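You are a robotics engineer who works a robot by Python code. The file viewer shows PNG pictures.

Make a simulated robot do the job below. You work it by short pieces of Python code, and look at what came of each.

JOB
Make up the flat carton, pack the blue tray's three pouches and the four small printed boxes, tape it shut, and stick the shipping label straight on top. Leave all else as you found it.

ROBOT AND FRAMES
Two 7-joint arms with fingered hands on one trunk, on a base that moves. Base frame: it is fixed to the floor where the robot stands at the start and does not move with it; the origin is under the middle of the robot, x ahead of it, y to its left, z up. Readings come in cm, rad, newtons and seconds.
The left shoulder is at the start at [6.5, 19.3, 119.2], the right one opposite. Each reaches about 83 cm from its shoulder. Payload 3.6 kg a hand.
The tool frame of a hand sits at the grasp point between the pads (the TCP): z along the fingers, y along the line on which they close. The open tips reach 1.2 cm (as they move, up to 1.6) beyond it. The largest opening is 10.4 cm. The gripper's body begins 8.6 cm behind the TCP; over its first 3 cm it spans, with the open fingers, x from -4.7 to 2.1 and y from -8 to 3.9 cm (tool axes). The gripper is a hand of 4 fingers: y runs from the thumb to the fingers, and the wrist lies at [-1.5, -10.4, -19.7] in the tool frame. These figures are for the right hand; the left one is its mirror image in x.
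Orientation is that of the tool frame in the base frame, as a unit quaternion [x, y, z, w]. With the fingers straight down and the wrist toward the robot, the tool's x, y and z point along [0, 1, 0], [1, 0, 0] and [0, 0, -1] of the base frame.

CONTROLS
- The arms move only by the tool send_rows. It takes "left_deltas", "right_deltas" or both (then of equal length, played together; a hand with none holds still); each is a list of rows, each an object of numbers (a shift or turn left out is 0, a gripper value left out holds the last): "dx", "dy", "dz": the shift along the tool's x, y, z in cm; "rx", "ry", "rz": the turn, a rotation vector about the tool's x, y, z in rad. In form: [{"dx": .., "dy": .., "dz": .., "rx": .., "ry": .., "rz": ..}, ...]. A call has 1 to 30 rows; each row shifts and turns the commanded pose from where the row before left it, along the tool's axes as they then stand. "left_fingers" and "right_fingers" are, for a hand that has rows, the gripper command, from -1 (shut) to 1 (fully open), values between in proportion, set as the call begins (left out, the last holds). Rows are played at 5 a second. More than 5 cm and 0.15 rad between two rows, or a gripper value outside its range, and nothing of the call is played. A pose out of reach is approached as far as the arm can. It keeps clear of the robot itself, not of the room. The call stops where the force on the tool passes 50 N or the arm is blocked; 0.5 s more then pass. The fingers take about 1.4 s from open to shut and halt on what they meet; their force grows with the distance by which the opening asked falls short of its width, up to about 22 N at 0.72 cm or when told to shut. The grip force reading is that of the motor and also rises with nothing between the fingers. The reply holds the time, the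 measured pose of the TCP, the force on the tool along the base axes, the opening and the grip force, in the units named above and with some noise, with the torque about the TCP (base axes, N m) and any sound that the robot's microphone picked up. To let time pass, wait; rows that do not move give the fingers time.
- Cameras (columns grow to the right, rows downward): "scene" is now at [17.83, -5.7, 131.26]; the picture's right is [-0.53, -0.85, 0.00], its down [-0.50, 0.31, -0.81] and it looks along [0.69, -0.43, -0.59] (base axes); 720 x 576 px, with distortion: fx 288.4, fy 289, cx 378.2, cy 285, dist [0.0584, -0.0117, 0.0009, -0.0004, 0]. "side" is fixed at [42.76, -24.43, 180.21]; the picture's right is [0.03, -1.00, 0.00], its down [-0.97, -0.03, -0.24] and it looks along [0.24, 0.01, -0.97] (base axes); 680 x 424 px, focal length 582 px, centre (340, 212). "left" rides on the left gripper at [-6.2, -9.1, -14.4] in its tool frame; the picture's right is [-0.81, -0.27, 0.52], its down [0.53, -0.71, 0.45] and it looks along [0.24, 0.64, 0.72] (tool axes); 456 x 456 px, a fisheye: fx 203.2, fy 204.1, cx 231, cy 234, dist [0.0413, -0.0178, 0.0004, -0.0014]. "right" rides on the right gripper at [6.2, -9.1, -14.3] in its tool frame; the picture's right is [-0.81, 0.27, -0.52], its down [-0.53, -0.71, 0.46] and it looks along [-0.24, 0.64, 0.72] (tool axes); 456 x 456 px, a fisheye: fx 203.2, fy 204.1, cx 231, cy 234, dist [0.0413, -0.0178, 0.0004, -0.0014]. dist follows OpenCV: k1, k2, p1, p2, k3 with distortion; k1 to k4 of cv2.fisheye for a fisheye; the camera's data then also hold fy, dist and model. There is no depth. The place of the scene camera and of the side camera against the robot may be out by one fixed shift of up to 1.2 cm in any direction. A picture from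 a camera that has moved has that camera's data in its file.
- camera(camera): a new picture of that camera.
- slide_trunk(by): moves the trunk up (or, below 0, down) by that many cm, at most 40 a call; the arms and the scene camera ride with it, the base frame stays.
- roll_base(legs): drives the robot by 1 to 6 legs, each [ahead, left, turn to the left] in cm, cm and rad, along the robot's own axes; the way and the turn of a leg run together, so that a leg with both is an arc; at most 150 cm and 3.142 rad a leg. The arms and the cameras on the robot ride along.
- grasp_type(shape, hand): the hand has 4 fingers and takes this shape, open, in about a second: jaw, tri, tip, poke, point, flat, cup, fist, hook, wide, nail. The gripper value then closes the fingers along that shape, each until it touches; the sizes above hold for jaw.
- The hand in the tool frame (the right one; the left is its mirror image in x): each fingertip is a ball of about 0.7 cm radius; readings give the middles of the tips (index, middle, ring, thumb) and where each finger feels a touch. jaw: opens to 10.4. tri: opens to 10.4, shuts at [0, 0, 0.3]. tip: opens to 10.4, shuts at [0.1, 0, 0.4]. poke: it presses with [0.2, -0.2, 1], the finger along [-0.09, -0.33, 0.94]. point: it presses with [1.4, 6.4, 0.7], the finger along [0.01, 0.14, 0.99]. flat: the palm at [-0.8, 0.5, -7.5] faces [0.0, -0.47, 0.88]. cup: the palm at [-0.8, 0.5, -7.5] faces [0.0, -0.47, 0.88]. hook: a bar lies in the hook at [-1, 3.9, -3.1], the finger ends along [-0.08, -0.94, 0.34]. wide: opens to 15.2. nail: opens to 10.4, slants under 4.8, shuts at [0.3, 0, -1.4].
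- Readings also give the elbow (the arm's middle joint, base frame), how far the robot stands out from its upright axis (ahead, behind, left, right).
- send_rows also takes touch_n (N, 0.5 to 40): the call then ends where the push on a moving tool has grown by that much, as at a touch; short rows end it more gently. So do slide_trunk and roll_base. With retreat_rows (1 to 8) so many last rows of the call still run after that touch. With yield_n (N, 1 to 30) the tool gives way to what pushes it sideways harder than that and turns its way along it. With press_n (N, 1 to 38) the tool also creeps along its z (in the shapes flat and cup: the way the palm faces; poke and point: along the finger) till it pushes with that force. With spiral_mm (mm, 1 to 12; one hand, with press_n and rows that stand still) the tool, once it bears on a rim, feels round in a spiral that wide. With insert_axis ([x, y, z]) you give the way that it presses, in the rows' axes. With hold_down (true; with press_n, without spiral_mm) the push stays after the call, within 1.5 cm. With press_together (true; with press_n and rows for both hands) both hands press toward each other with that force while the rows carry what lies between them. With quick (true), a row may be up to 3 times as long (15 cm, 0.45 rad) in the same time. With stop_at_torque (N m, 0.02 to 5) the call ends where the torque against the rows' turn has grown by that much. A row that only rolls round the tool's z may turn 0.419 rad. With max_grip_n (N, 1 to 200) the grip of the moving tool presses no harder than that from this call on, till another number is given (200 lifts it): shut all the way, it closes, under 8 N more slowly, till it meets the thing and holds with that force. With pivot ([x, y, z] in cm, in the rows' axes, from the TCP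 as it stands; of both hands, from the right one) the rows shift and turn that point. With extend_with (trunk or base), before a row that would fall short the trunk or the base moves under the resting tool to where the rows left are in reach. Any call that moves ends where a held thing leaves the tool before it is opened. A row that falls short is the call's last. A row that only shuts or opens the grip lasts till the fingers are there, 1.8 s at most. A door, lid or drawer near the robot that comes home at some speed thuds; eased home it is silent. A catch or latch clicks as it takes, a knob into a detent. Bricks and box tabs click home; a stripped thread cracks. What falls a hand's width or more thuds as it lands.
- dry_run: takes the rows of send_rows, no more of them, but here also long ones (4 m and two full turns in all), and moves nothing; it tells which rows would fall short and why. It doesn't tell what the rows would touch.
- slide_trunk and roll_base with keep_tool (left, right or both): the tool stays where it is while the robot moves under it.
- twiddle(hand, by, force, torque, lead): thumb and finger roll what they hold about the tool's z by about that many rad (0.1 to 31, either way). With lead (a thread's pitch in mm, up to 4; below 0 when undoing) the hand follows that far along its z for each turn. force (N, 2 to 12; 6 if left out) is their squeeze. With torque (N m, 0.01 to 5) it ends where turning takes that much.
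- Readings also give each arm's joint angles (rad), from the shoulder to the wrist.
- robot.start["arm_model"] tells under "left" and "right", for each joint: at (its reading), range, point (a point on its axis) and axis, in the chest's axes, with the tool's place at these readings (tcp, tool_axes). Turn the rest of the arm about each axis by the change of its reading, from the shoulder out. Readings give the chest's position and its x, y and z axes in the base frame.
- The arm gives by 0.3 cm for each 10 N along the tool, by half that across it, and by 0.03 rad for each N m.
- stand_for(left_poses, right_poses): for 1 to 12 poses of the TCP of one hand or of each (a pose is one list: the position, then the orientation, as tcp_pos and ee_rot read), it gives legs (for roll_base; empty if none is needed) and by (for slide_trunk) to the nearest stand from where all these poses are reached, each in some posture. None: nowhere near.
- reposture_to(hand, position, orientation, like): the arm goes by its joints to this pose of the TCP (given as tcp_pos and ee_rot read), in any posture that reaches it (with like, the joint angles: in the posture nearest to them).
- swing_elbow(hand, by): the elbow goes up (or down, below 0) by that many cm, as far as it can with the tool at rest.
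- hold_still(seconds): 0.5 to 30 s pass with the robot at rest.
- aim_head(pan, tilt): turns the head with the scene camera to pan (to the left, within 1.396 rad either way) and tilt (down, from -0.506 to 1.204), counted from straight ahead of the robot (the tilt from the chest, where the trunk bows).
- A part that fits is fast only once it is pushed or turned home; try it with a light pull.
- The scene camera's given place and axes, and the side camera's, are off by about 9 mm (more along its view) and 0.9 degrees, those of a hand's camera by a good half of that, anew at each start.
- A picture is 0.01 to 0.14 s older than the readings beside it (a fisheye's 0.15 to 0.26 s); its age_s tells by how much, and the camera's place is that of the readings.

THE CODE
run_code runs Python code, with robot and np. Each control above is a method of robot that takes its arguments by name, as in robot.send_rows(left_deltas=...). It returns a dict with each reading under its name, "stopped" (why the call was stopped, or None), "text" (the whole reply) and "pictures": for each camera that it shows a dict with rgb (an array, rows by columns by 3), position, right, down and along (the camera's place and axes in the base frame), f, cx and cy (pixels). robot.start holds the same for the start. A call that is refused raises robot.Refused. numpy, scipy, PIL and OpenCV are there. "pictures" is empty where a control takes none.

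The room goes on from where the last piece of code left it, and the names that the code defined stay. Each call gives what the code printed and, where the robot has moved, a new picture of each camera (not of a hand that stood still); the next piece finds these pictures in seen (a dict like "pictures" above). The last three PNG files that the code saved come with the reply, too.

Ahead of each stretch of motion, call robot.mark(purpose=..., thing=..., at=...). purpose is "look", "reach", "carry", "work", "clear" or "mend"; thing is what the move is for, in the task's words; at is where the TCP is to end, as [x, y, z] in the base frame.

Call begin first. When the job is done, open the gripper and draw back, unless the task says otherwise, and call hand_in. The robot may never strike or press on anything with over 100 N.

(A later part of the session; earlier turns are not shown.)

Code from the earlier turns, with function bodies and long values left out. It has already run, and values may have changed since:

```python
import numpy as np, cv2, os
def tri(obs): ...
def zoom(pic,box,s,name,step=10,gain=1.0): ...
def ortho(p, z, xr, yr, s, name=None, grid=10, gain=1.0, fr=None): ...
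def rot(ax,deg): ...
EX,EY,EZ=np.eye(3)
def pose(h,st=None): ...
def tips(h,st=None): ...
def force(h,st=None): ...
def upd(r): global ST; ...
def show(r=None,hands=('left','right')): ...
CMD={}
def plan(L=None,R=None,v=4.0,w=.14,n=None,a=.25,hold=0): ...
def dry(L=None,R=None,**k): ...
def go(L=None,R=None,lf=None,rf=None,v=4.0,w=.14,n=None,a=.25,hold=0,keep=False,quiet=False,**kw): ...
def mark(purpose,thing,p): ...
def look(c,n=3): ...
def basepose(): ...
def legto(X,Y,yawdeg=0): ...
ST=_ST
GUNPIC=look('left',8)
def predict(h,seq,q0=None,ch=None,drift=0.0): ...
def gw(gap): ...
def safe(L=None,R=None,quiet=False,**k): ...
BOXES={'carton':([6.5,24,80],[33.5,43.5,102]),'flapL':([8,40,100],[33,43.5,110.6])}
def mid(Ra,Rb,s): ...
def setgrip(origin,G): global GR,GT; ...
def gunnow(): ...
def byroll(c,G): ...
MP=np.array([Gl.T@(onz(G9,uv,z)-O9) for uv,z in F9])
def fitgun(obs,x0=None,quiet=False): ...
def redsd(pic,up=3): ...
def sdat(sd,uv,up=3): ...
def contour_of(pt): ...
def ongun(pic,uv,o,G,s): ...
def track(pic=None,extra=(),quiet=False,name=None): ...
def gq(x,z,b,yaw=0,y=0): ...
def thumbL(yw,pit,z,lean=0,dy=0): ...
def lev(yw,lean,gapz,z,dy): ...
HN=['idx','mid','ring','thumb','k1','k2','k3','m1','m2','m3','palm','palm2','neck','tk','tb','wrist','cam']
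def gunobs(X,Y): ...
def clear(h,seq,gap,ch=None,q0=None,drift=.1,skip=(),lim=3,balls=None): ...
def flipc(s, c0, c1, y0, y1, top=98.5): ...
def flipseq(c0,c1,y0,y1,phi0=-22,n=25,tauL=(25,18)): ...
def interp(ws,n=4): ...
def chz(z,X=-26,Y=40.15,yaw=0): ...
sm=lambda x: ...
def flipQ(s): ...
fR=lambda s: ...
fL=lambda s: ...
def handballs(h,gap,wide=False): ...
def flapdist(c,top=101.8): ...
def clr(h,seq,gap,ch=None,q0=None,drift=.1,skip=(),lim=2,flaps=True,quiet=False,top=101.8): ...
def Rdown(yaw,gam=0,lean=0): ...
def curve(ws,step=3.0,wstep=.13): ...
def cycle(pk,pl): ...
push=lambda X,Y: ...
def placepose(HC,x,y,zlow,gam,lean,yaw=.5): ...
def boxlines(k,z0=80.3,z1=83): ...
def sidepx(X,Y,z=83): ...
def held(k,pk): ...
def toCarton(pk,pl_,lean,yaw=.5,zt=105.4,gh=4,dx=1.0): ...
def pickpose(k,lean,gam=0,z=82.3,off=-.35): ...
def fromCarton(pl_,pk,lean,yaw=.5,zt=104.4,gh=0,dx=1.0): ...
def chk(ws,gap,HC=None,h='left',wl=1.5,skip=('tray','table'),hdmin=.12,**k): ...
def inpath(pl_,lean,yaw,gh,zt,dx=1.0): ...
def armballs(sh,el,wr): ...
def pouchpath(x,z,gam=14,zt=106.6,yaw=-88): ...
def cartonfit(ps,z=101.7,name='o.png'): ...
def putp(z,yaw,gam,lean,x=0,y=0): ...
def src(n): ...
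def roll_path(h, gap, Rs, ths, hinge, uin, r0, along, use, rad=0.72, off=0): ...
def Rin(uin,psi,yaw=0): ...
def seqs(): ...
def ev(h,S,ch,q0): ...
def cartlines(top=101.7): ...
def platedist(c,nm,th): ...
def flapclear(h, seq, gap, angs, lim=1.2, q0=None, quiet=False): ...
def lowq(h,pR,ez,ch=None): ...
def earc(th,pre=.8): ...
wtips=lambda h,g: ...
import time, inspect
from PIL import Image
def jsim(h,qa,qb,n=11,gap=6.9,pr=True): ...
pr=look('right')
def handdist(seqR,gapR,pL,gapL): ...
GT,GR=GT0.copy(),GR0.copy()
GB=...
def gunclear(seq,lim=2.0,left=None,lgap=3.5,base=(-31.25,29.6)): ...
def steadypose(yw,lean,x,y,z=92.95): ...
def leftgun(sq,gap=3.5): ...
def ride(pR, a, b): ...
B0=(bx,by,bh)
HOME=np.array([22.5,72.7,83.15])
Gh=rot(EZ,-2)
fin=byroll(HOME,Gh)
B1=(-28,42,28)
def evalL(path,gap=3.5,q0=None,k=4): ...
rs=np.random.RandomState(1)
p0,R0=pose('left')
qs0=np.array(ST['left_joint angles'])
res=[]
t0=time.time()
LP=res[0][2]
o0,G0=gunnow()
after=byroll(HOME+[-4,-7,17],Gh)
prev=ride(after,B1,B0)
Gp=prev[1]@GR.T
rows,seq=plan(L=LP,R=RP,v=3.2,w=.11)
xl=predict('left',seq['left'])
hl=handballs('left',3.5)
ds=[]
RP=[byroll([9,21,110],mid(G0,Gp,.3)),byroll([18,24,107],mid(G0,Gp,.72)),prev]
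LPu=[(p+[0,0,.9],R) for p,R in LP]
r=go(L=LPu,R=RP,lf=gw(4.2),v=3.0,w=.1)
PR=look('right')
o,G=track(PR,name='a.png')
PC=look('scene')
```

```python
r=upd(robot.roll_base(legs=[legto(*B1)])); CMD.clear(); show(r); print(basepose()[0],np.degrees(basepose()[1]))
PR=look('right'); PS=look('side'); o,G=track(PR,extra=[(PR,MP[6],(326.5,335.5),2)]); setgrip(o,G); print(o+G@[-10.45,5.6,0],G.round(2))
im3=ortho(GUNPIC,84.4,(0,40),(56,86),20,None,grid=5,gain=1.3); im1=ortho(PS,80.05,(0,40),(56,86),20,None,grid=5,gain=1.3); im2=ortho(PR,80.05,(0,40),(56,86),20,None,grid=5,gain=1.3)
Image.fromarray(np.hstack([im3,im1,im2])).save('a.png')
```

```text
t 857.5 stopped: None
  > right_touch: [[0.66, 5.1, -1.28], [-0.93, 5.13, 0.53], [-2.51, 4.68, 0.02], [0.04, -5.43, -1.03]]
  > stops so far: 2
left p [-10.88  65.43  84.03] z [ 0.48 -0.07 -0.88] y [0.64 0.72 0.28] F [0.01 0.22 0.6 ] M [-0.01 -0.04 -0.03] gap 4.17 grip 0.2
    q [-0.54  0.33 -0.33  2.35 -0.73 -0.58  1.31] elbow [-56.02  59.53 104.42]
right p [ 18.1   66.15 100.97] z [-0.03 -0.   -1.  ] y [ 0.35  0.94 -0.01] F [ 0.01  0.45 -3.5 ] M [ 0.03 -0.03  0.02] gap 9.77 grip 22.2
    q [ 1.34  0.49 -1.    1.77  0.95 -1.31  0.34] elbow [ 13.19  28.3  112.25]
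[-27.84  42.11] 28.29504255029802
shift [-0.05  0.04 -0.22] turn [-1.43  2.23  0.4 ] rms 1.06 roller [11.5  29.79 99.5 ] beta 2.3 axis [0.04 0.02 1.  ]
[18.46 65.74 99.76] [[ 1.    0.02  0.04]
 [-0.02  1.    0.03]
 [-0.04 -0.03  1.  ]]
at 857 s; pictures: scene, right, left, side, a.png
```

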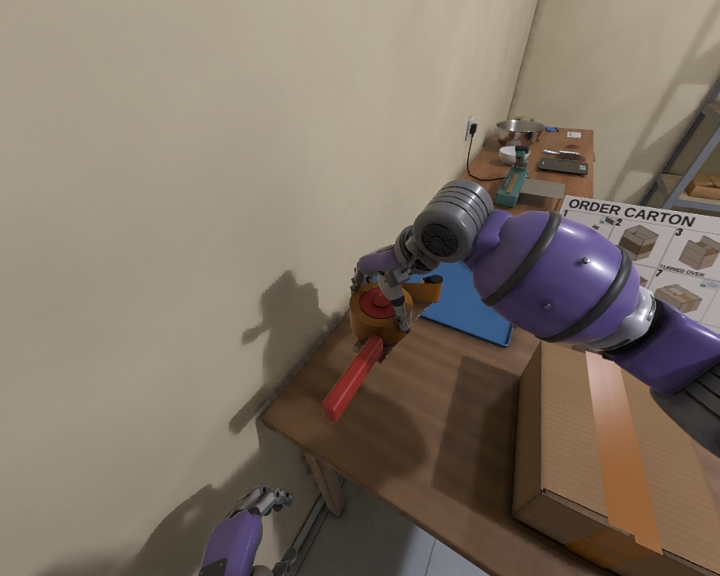

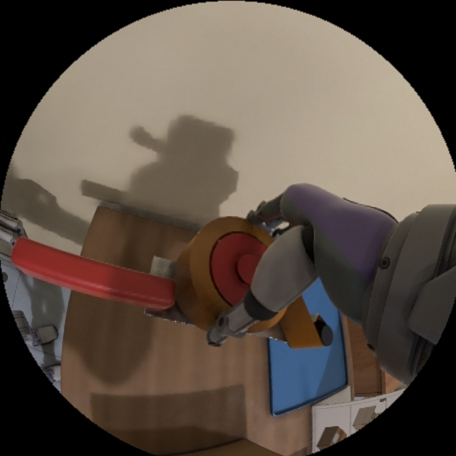

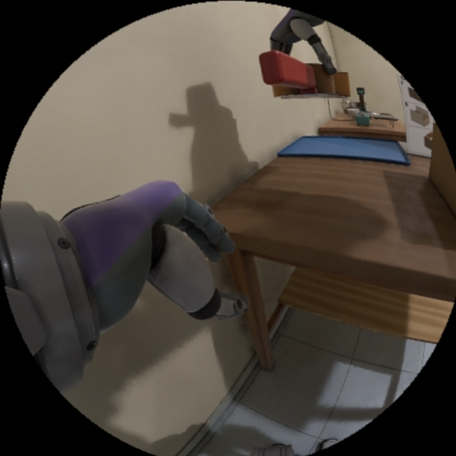

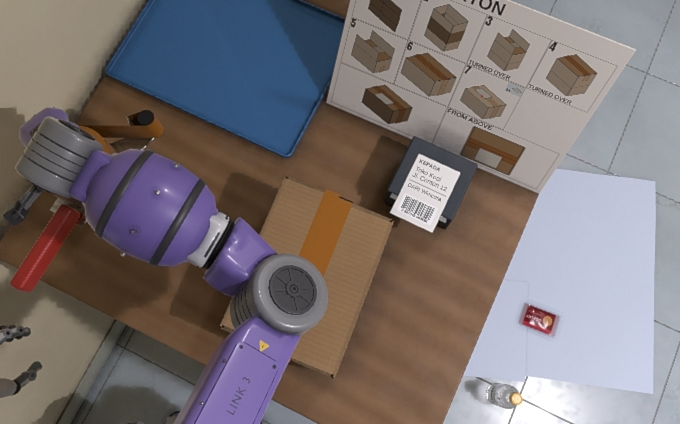

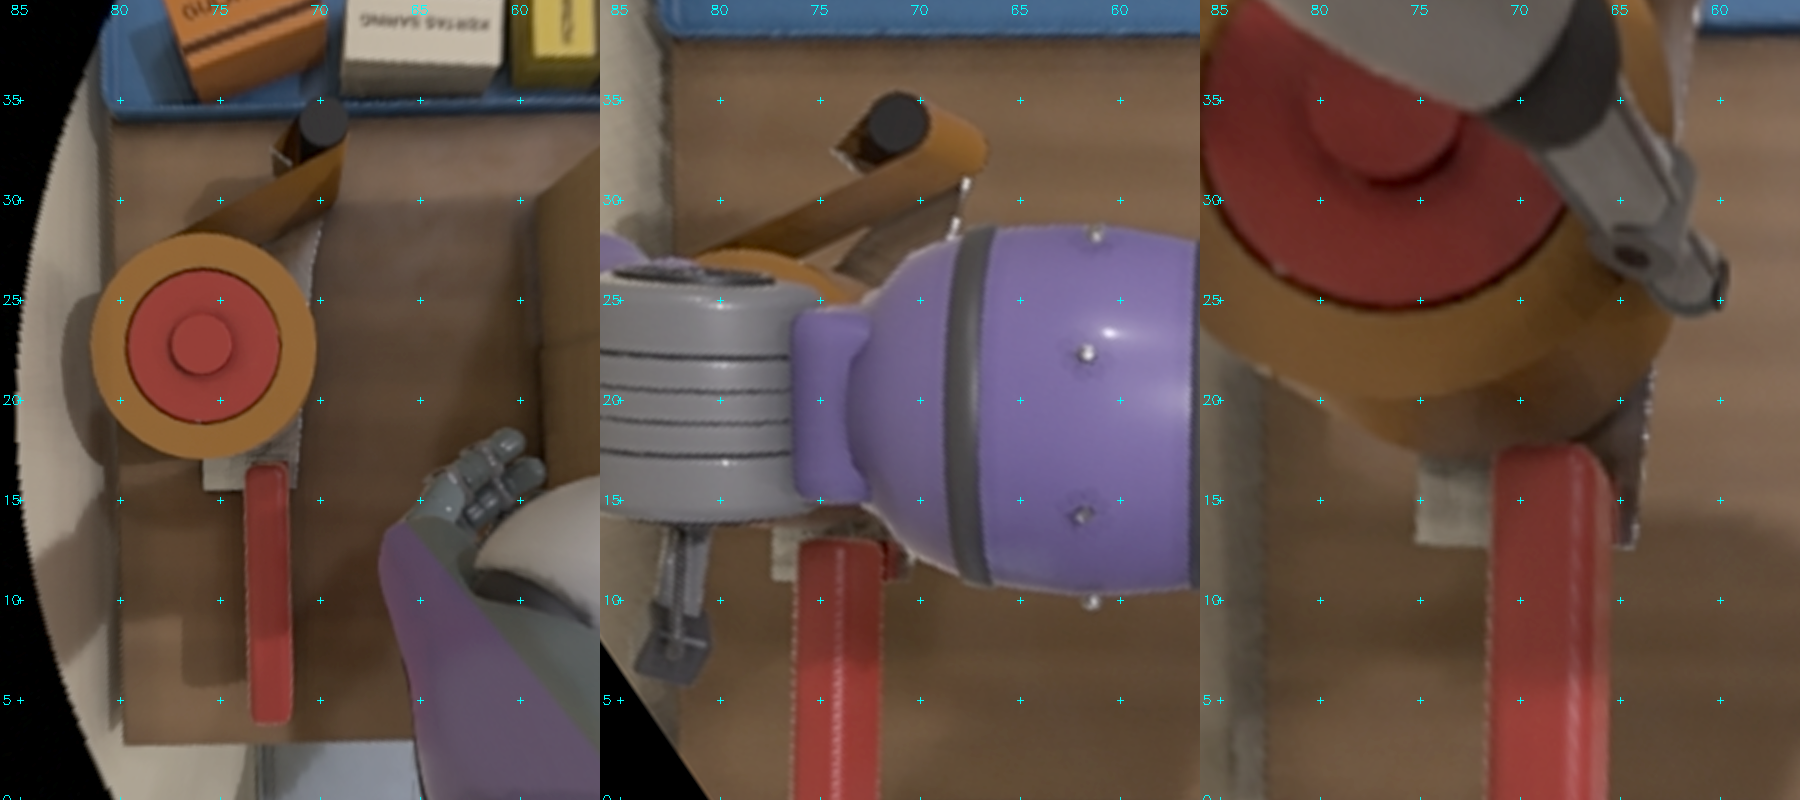

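```python
HOME=np.array([22.6,72.8,83.15]); Gh=rot(EZ,0)
P1=[byroll(HOME+[-1.2,-2.2,8],Gh),byroll(HOME+[0,0,2.5],Gh),byroll(HOME+[0,0,1.2],Gh)]; P2=[byroll(HOME+[0,0,-.8],Gh)]
rows,seq=plan(R=P1+P2,v=2.5); gunclear(seq['right'],3.5,base=(-60,0)); print(P2[0][0])
if safe(R=P1+P2,v=2.5):
    r=go(R=P1,v=2.5)
    PL=look('left'); zoom(PL,(200,110,360,220),6,'a.png',gain=1.4); PR=look('right'); o,G=track(PR); print(o+G@[-10.45,5.6,0],G.round(2))
```

```text
n 10 err 0.00 marg 0.61 j2 q [ 1.21  0.2  -1.11  1.08  0.85 -0.81  0.01] el [  9.  36. 107.] {('table', 'roller'): (-1.2, 9), ('table', 'blade'): (-0.5, 9), ('table', 'roll'): (-0.3, 9), ('table', 'handle'): (0.4, 9), ('table', 'plate'): (-0.6, 9), ('table', 'idx'): (2.6, 9), ('wall', 'idx'): (3.2, 7), ('table', 'mid'): (2.5, 9), ('table', 'ring'): (2.9, 9), ('table', 'thumb'): (2.4, 9), ('wall', 'k1'): (2.6, 9), ('wall', 'k2'): (3.1, 7)}
[22.18 73.17 83.55]
right CLOSE {'carton': (-0.6, 'elbow', 9)} end elbow [[9.0, 36.0, 107.0], [9.0, 36.0, 108.0]] q [ 1.23  0.21 -1.14  1.08  0.87 -0.8   0.03]
at 857 s; pictures: scene, side
```

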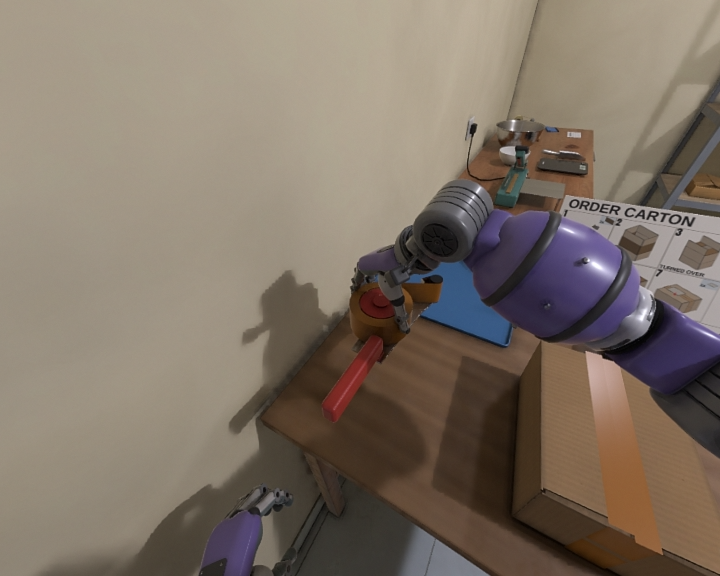

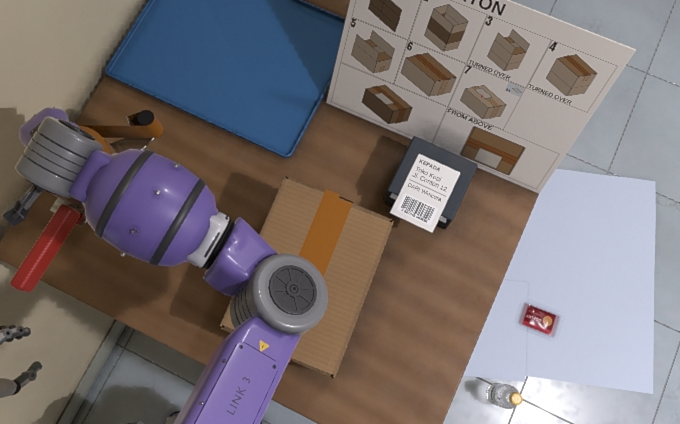

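```python
lo,hi=BOXES['carton']; BOXES['carton']=(lo,[hi[0],hi[1],93.0]); print(BOXES)
if safe(R=P1+P2,v=2.5):
    r=go(R=P1,v=2.5)
    PL=look('left'); zoom(PL,(200,110,360,220),6,'a.png',gain=1.4); PR=look('right'); o,G=track(PR); print(o+G@[-10.45,5.6,0],G.round(2))
```

```text
{'carton': ([5.75, 18.75, 80], [33.75, 39.75, 93.0])}
right clear {'carton': (8.4, 'elbow', 9)} end elbow [[9.0, 36.0, 107.0], [9.0, 36.0, 108.0]] q [ 1.23  0.21 -1.14  1.08  0.87 -0.8   0.03]
t 859.7 stopped: None
  > right_touch: [[0.58, 5.07, -1.31], [-1.02, 5.1, 0.55], [-2.52, 4.66, 0.07], [0.13, -5.55, -0.94]]
  > right joints allow a turn about the tool's z of: [1.745, -0.698]
  > stops so far: 2
right p [22.11 73.23 85.48] z [ 0.01  0.02 -1.  ] y [0.32 0.95 0.02] F [ 0.73  0.34 -2.9 ] M [ 0.04 -0.09  0.  ] gap 9.77 grip 21.8
    q [ 1.22  0.22 -1.09  1.15  0.84 -0.87  0.04] elbow [  9.15  35.68 107.79]
    err right [-0.07  0.06 -0.07] 0.3 rows 9
shift [0.13 0.07 0.25] turn [-1.42 -1.86 -0.29] rms 1.66 roller [16.42 36.85 85.06] beta -2.1 axis [-0.03  0.03  1.  ]
[22.67 72.93 84.53] [[ 1.    0.   -0.04]
 [-0.    1.    0.03]
 [ 0.04 -0.03  1.  ]]
at 860 s; pictures: scene, right, side, a.png
```

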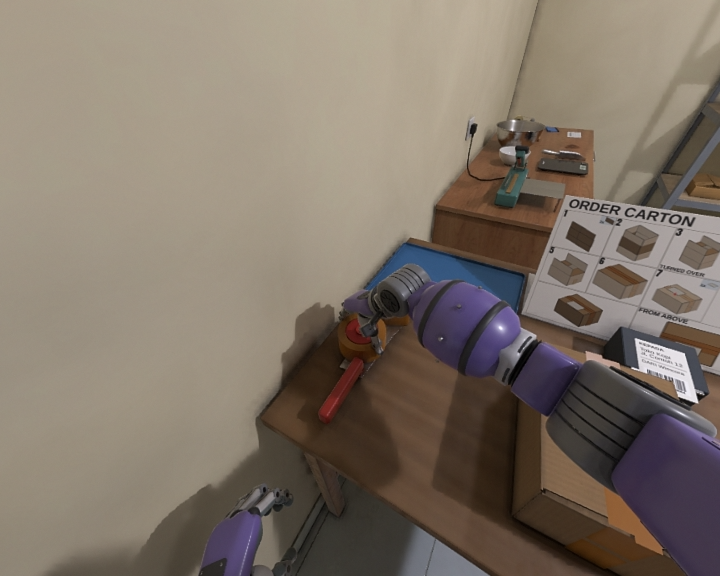

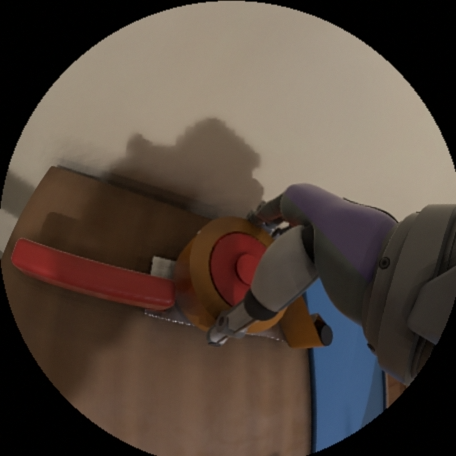

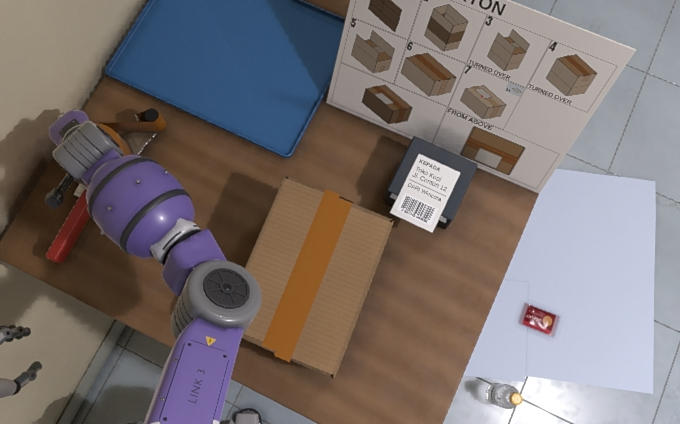

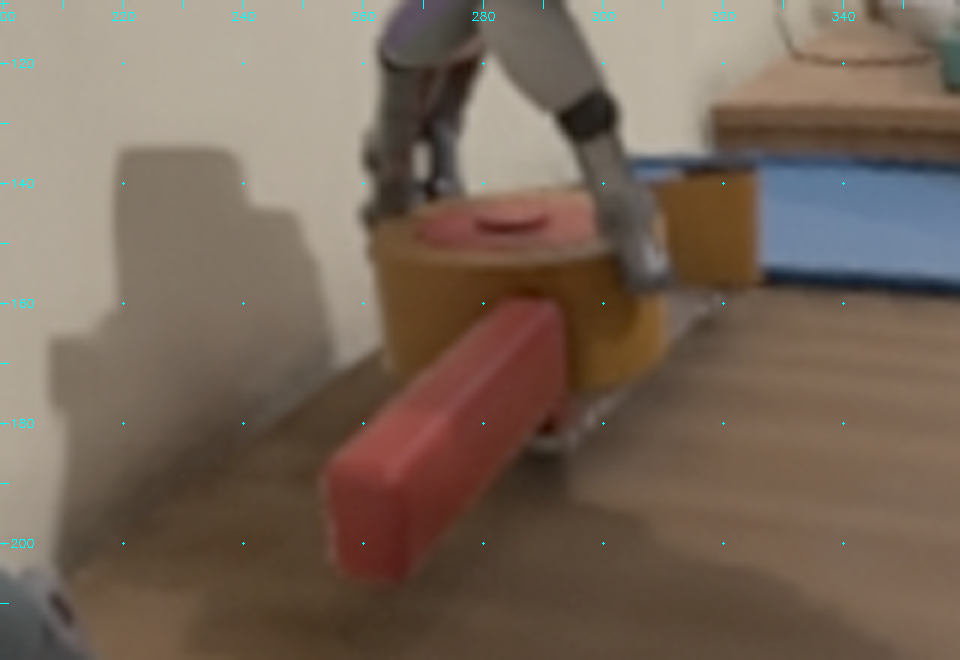

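```python
p_,R_=pose('right'); Rl_=rot(EY,.8)@rot(EX,.6)@R_
r=go(R=[(p_+[0,0,-2.0],Rl_)],v=.4,touch_n=5)
r=upd(robot.hold_still(seconds=.5)); show(r,['right'])
PL=look('left'); zoom(PL,(200,110,360,220),6,'a.png',gain=1.4)
```

```text
t 861.4 stopped: stopped in row 6 (right hand): the force on the tool changed by as much as was asked; the commanded pose now lies on the row's line, as far along as the tool got
  > right_touch: [[0.58, 5.12, -1.28], [-0.99, 5.17, 0.53], [-2.48, 4.64, 0.08], [-0.05, -5.52, -1.02]]
  > right joints allow a turn about the tool's z of: [1.745, -0.698]
  > stops so far: 2
  > stopped in row 6 (right hand): the force on the tool changed by as much as was asked; the commanded pose now lies on the row's line, as far along as the tool got
right p [22.   73.11 84.56] z [-0.    0.03 -1.  ] y [0.32 0.95 0.03] F [ 0.24  0.44 -3.8 ] M [-0.03 -0.01  0.02] gap 9.78 grip 21.7
    q [ 1.2   0.21 -1.08  1.11  0.85 -0.85  0.01] elbow [  8.91  35.73 107.47]
    err right [-0.11 -0.12  1.08] 0.2 rows 7
t 861.9 stopped: None
  > left_mean force: [0.12, -0.18, 0.13]
  > right_mean force: [0.36, -0.45, -2.58]
  > right_touch: [[0.65, 5.15, -1.36], [-0.97, 5.08, 0.52], [-2.5, 4.69, 0.1], [-0.02, -5.59, -0.96]]
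  > stops so far: 2
right p [21.98 73.13 84.57] z [-0.    0.03 -1.  ] y [0.32 0.95 0.03] F [ 0.38 -0.82 -3.2 ] M [-0.07 -0.01  0.01] gap 9.78 grip 21.8
    q [ 1.2   0.21 -1.08  1.12  0.85 -0.85  0.01] elbow [  8.91  35.73 107.47]
at 862 s; pictures: scene, right, side, a.png
```

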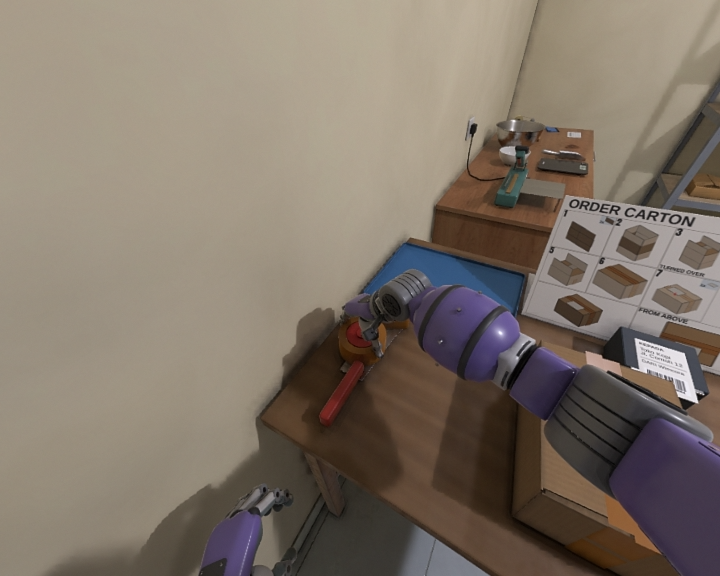

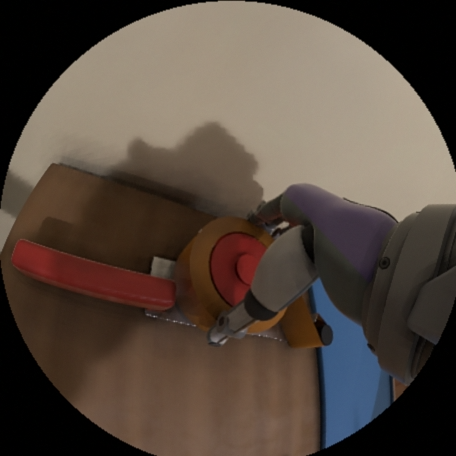

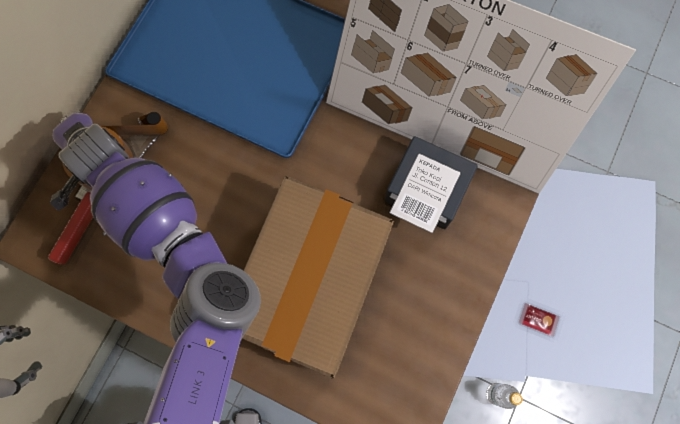

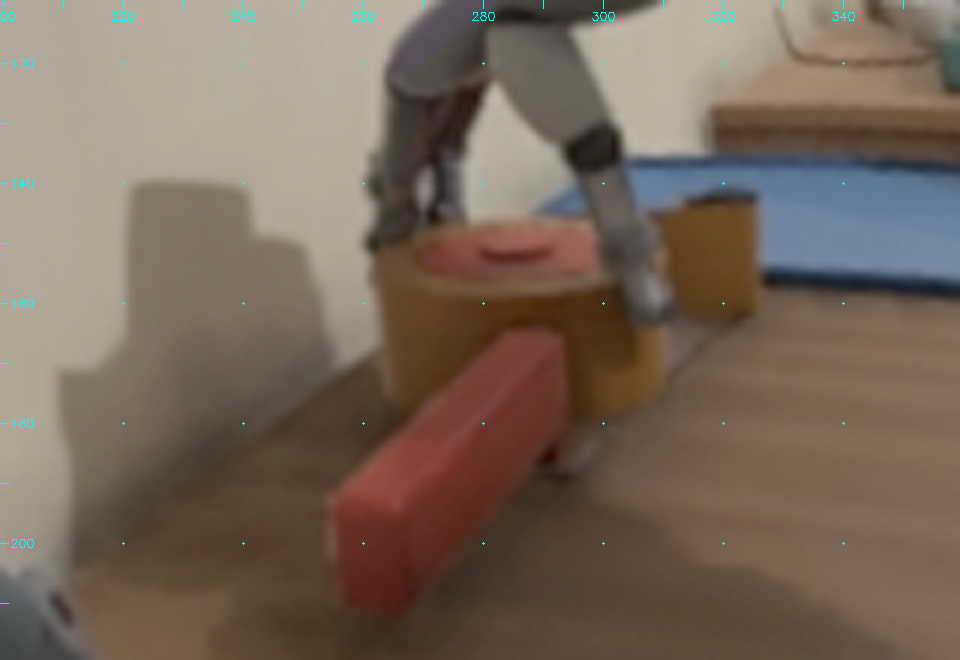

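```python
p_,R_=pose('right')
r=go(R=[(p_+[0,0,-.35],R_)],v=.3,hold=1)
p_,R_=pose('right')
mark('clear','tape gun',p_+[0,-1,9])
r=go(R=[(p_+[0,-.15,.05],R_)],rf=gw(12.8),n=2,hold=1); print(tips('right'))
if not r['stopped'] and abs(force('right')[1])<4:
    r=go(R=[(p_+[0,-.25,3.5],R_),(p_+[-.5,-2,8],R_)],v=2)
PR=look('right'); PL=look('left'); zoom(PL,(200,100,360,220),6,'b.png',gain=1.4)
im3=ortho(GUNPIC,85.65,(0,40),(56,86),20,None,grid=5,gain=1.3); im2=ortho(PR,85.65,(0,40),(56,86),20,None,grid=5,gain=1.3)
Image.fromarray(np.hstack([im3,im2])).save('a.png')
```

```text
t 862.6 stopped: None
  > right_touch: [[0.6, 5.19, -1.24], [-0.98, 5.1, 0.53], [-2.53, 4.77, 0.07], [0.1, -5.48, -0.98]]
  > right joints allow a turn about the tool's z of: [1.745, -0.698]
  > stops so far: 2
right p [21.95 73.2  84.34] z [-0.    0.03 -1.  ] y [0.32 0.95 0.02] F [-0.97 -1.    2.2 ] M [-0.34  0.03 -0.04] gap 9.77 grip 22.3
    q [ 1.21  0.21 -1.08  1.1   0.86 -0.85 -0.  ] elbow [  8.92  35.89 107.53]
    err right [-0.03  0.07  0.12] 0.4 rows 3
t 865.5 stopped: None
  > right joints allow a turn about the tool's z of: [1.745, -0.698]
  > stops so far: 2
right p [22.17 72.82 84.24] z [-0.    0.03 -1.  ] y [0.32 0.95 0.03] F [0.76 0.02 0.3 ] M [-0.02 -0.01 -0.02] gap 12.86 grip 0.1
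    q [ 1.2   0.22 -1.08  1.11  0.85 -0.84 -0.  ] elbow [  9.05  35.74 107.18]
    err right [ 0.22 -0.23 -0.15] 0.4 rows 3
[[23.89 79.68 84.86]
 [25.51 79.21 84.77]
 [26.99 78.69 85.12]
 [19.87 66.13 84.59]]
t 867.0 stopped: None
  > right joints allow a turn about the tool's z of: [2.094, -1.047]
  > stops so far: 2
right p [21.35 71.3  92.29] z [ 0.    0.03 -1.  ] y [0.33 0.94 0.03] F [0.34 0.93 0.1 ] M [ 0.03  0.03 -0.01] gap 12.86 grip 0.0
    q [ 1.25  0.32 -1.03  1.4   0.84 -1.05  0.14] elbow [ 10.75  32.68 108.97]
    err right [-0.1   0.1  -0.05] 0.5 rows 6
at 867 s; pictures: scene, right, side, b.png, a.png
```

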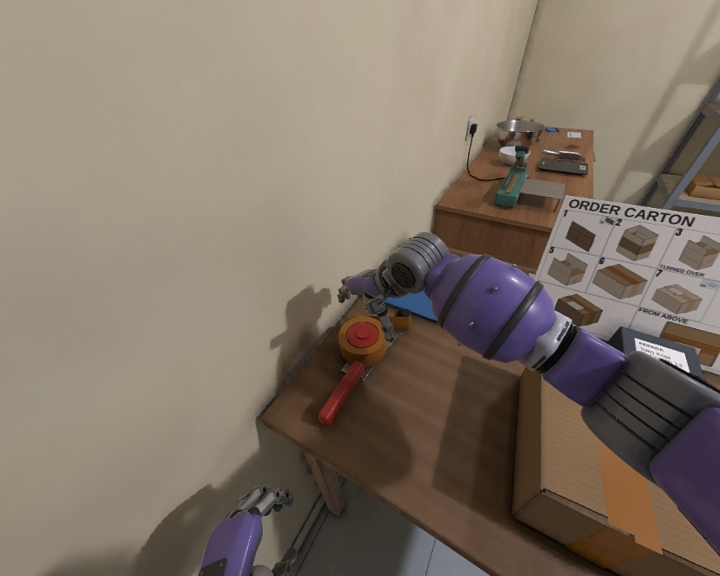

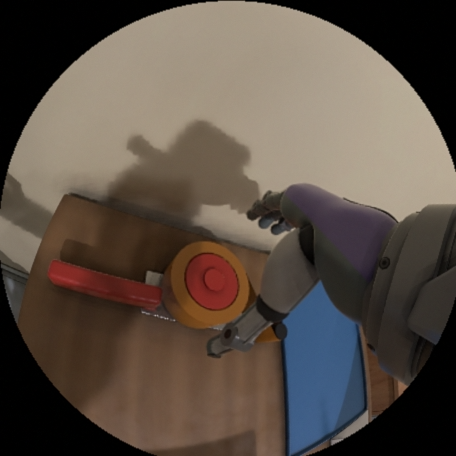

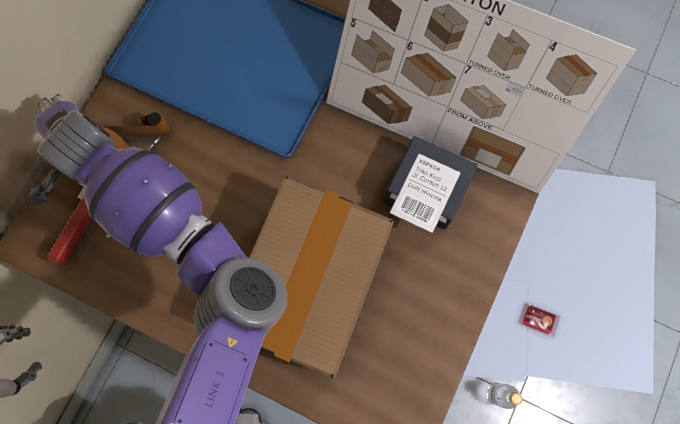

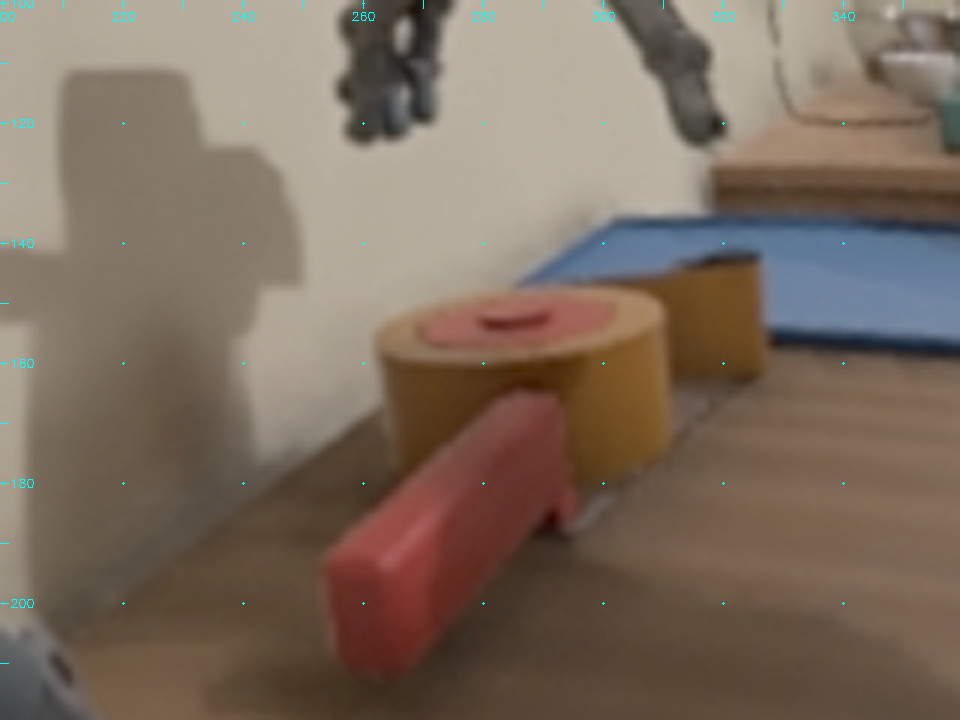

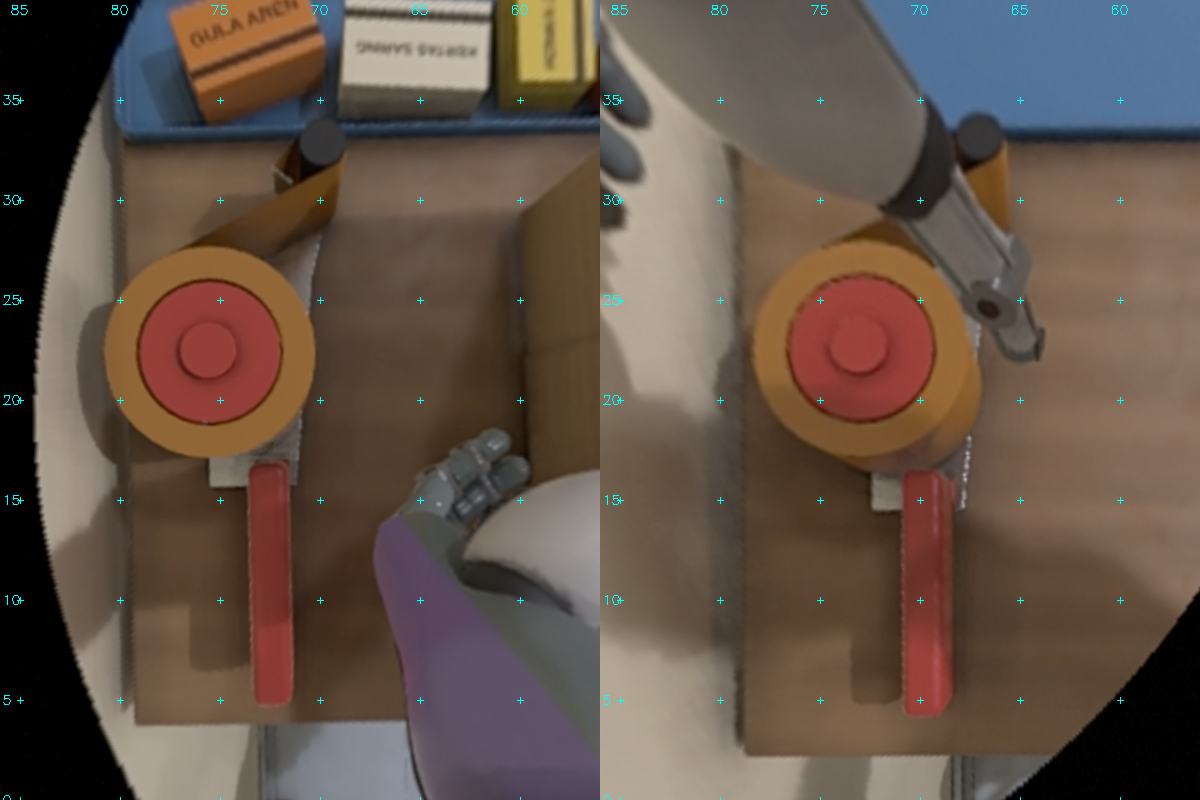

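```python
PS=look('side',6); PC=look('scene',4)
zoom(PS,(375,125,490,245),8,'a.png',gain=1.1)
zoom(pr,(205,340,305,430),9.5,'b.png',gain=1.4)
zoom(PS,(350,60,560,190),5,'c.png',gain=1.1)
```

```text
at 867 s; pictures: a.png, b.png, c.png
```

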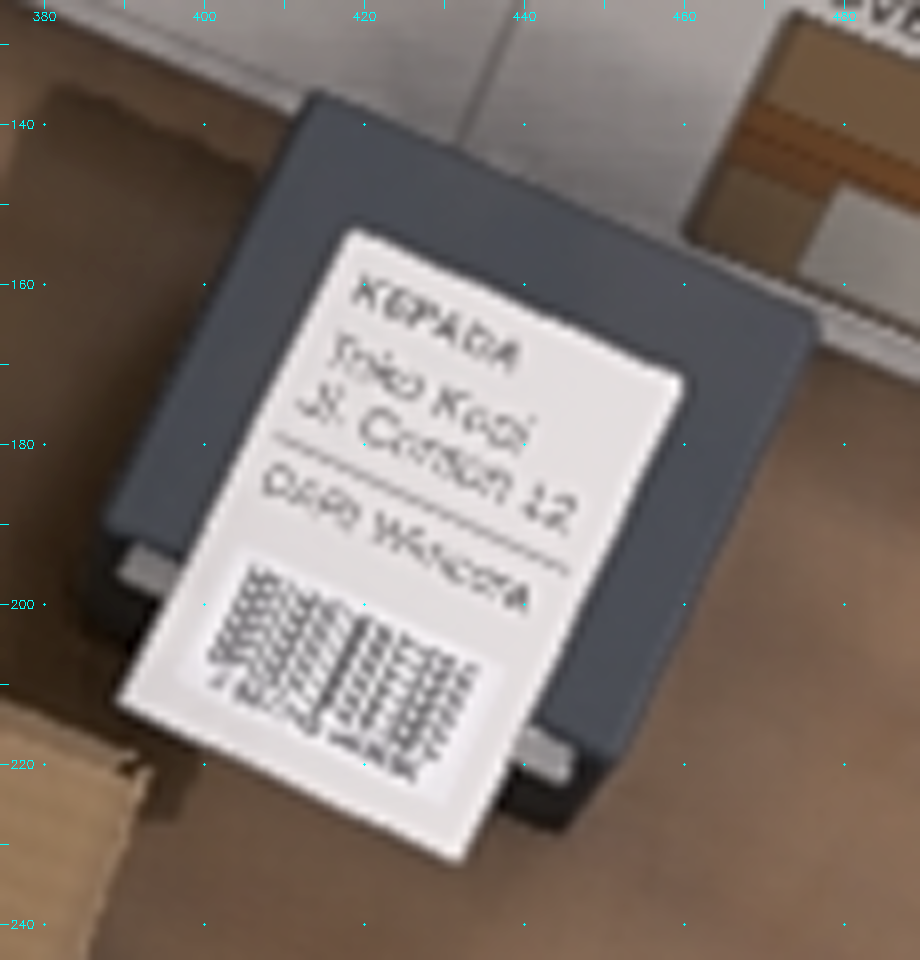

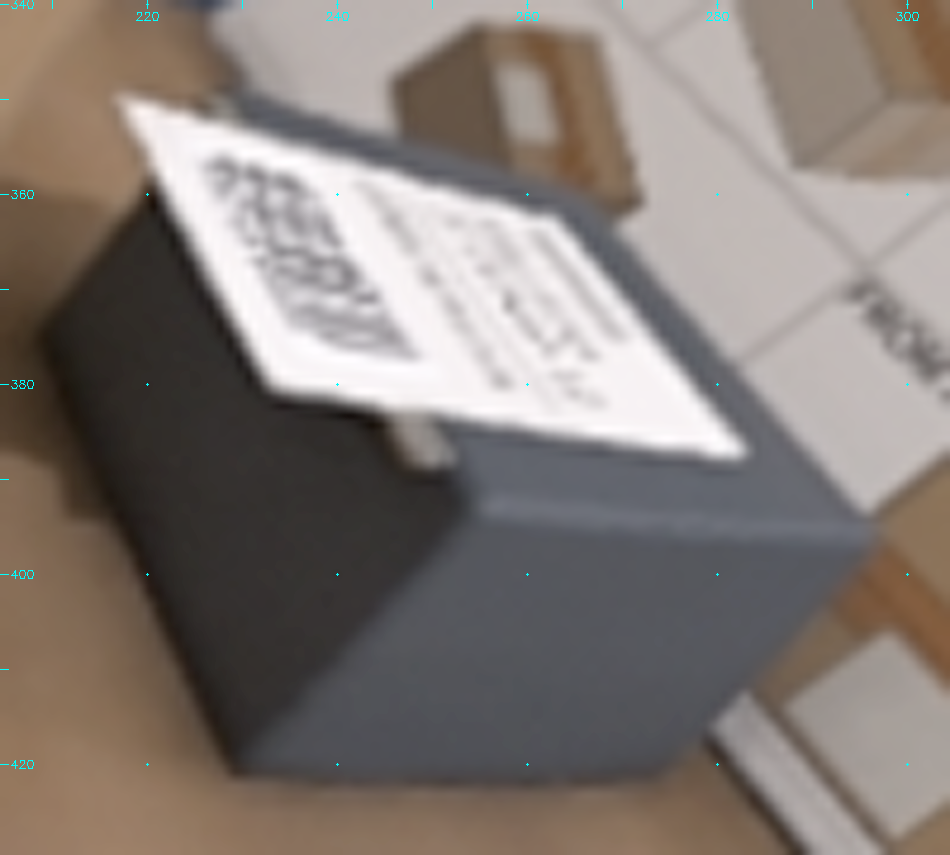

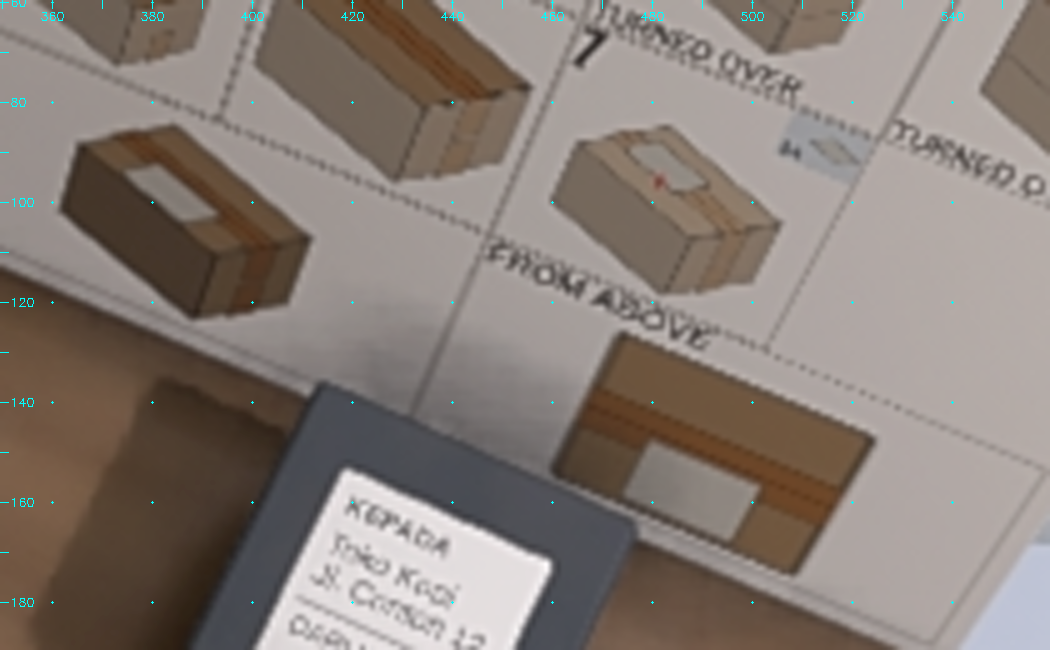

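```python
pairs=dict(nl=((389,211.5),(216.5,349.3)),nr=((432,232.5),(233,380.5)),fr=((460.3,171.7),(283.5,387.5)),fl=((418.2,152.5),(263,362.5)),lipR=((445,222.3),(248,389)),topR=((451.5,218.5),(254.5,393)),botR=((444.5,228.5),(229,421)))
LC={}
for k,(a,b) in pairs.items():
    LC[k],e=tri([(PS,a),(pr,b)]); print(k,LC[k].round(2),e)
for a,b in (('nl','nr'),('fl','fr'),('nl','fl'),('nr','fr')):
    d=LC[b]-LC[a]; print(a,b,np.linalg.norm(d).round(2),np.degrees(np.arctan2(d[1],d[0])).round(1))
ortho(PS,92.9,(4,38),(14,44),26,'a.png',grid=2,gain=1.3)
print(list(zip(HN,handballs('right',2.5).round(1).tolist())))
```

```text
nl [35.38 22.45 87.48] [0.04, 0.04]
nr [35.32 14.61 87.46] [0.02, 0.02]
fr [46.86 14.62 87.61] [0.03, 0.03]
fl [46.86 22.35 87.63] [0.03, 0.03]
lipR [37.82 13.42 87.26] [0.05, 0.05]
topR [38.87 12.75 87.18] [0.1, 0.1]
botR [38.79 12.65 80.21] [0.07, 0.07]
nl nr 7.84 -90.5
fl fr 7.73 -90.0
nl fl 11.48 -0.5
nr fr 11.54 0.0
[('idx', [0.6, 2.0, 0.4, 0.7]), ('mid', [-1.1, 2.0, 0.4, 0.7]), ('ring', [-2.7, 2.0, 0.0, 0.7]), ('thumb', [0.0, -2.0, 0.3, 0.7]), ('k1', [0.6, 4.0, -3.3, 1.0]), ('k2', [-1.1, 4.0, -3.3, 1.0]), ('k3', [-2.9, 4.0, -3.3, 1.0]), ('m1', [0.7, 2.7, -8.0, 1.2]), ('m2', [-1.2, 2.7, -8.0, 1.2]), ('m3', [-3.4, 2.7, -8.0, 1.2]), ('palm', [-1.3, 0.3, -10.0, 3.2]), ('palm2', [-1.3, -3.0, -13.0, 3.3]), ('neck', [-1.5, -6.5, -16.0, 3.4]), ('tk', [0.3, -3.8, -3.0, 1.0]), ('tb', [0.5, -5.2, -8.0, 1.8]), ('wrist', [-1.5, -10.4, -19.7, 4.4]), ('cam', [6.2, -9.1, -14.3, 2.2])]
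at 867 s; pictures: a.png
```

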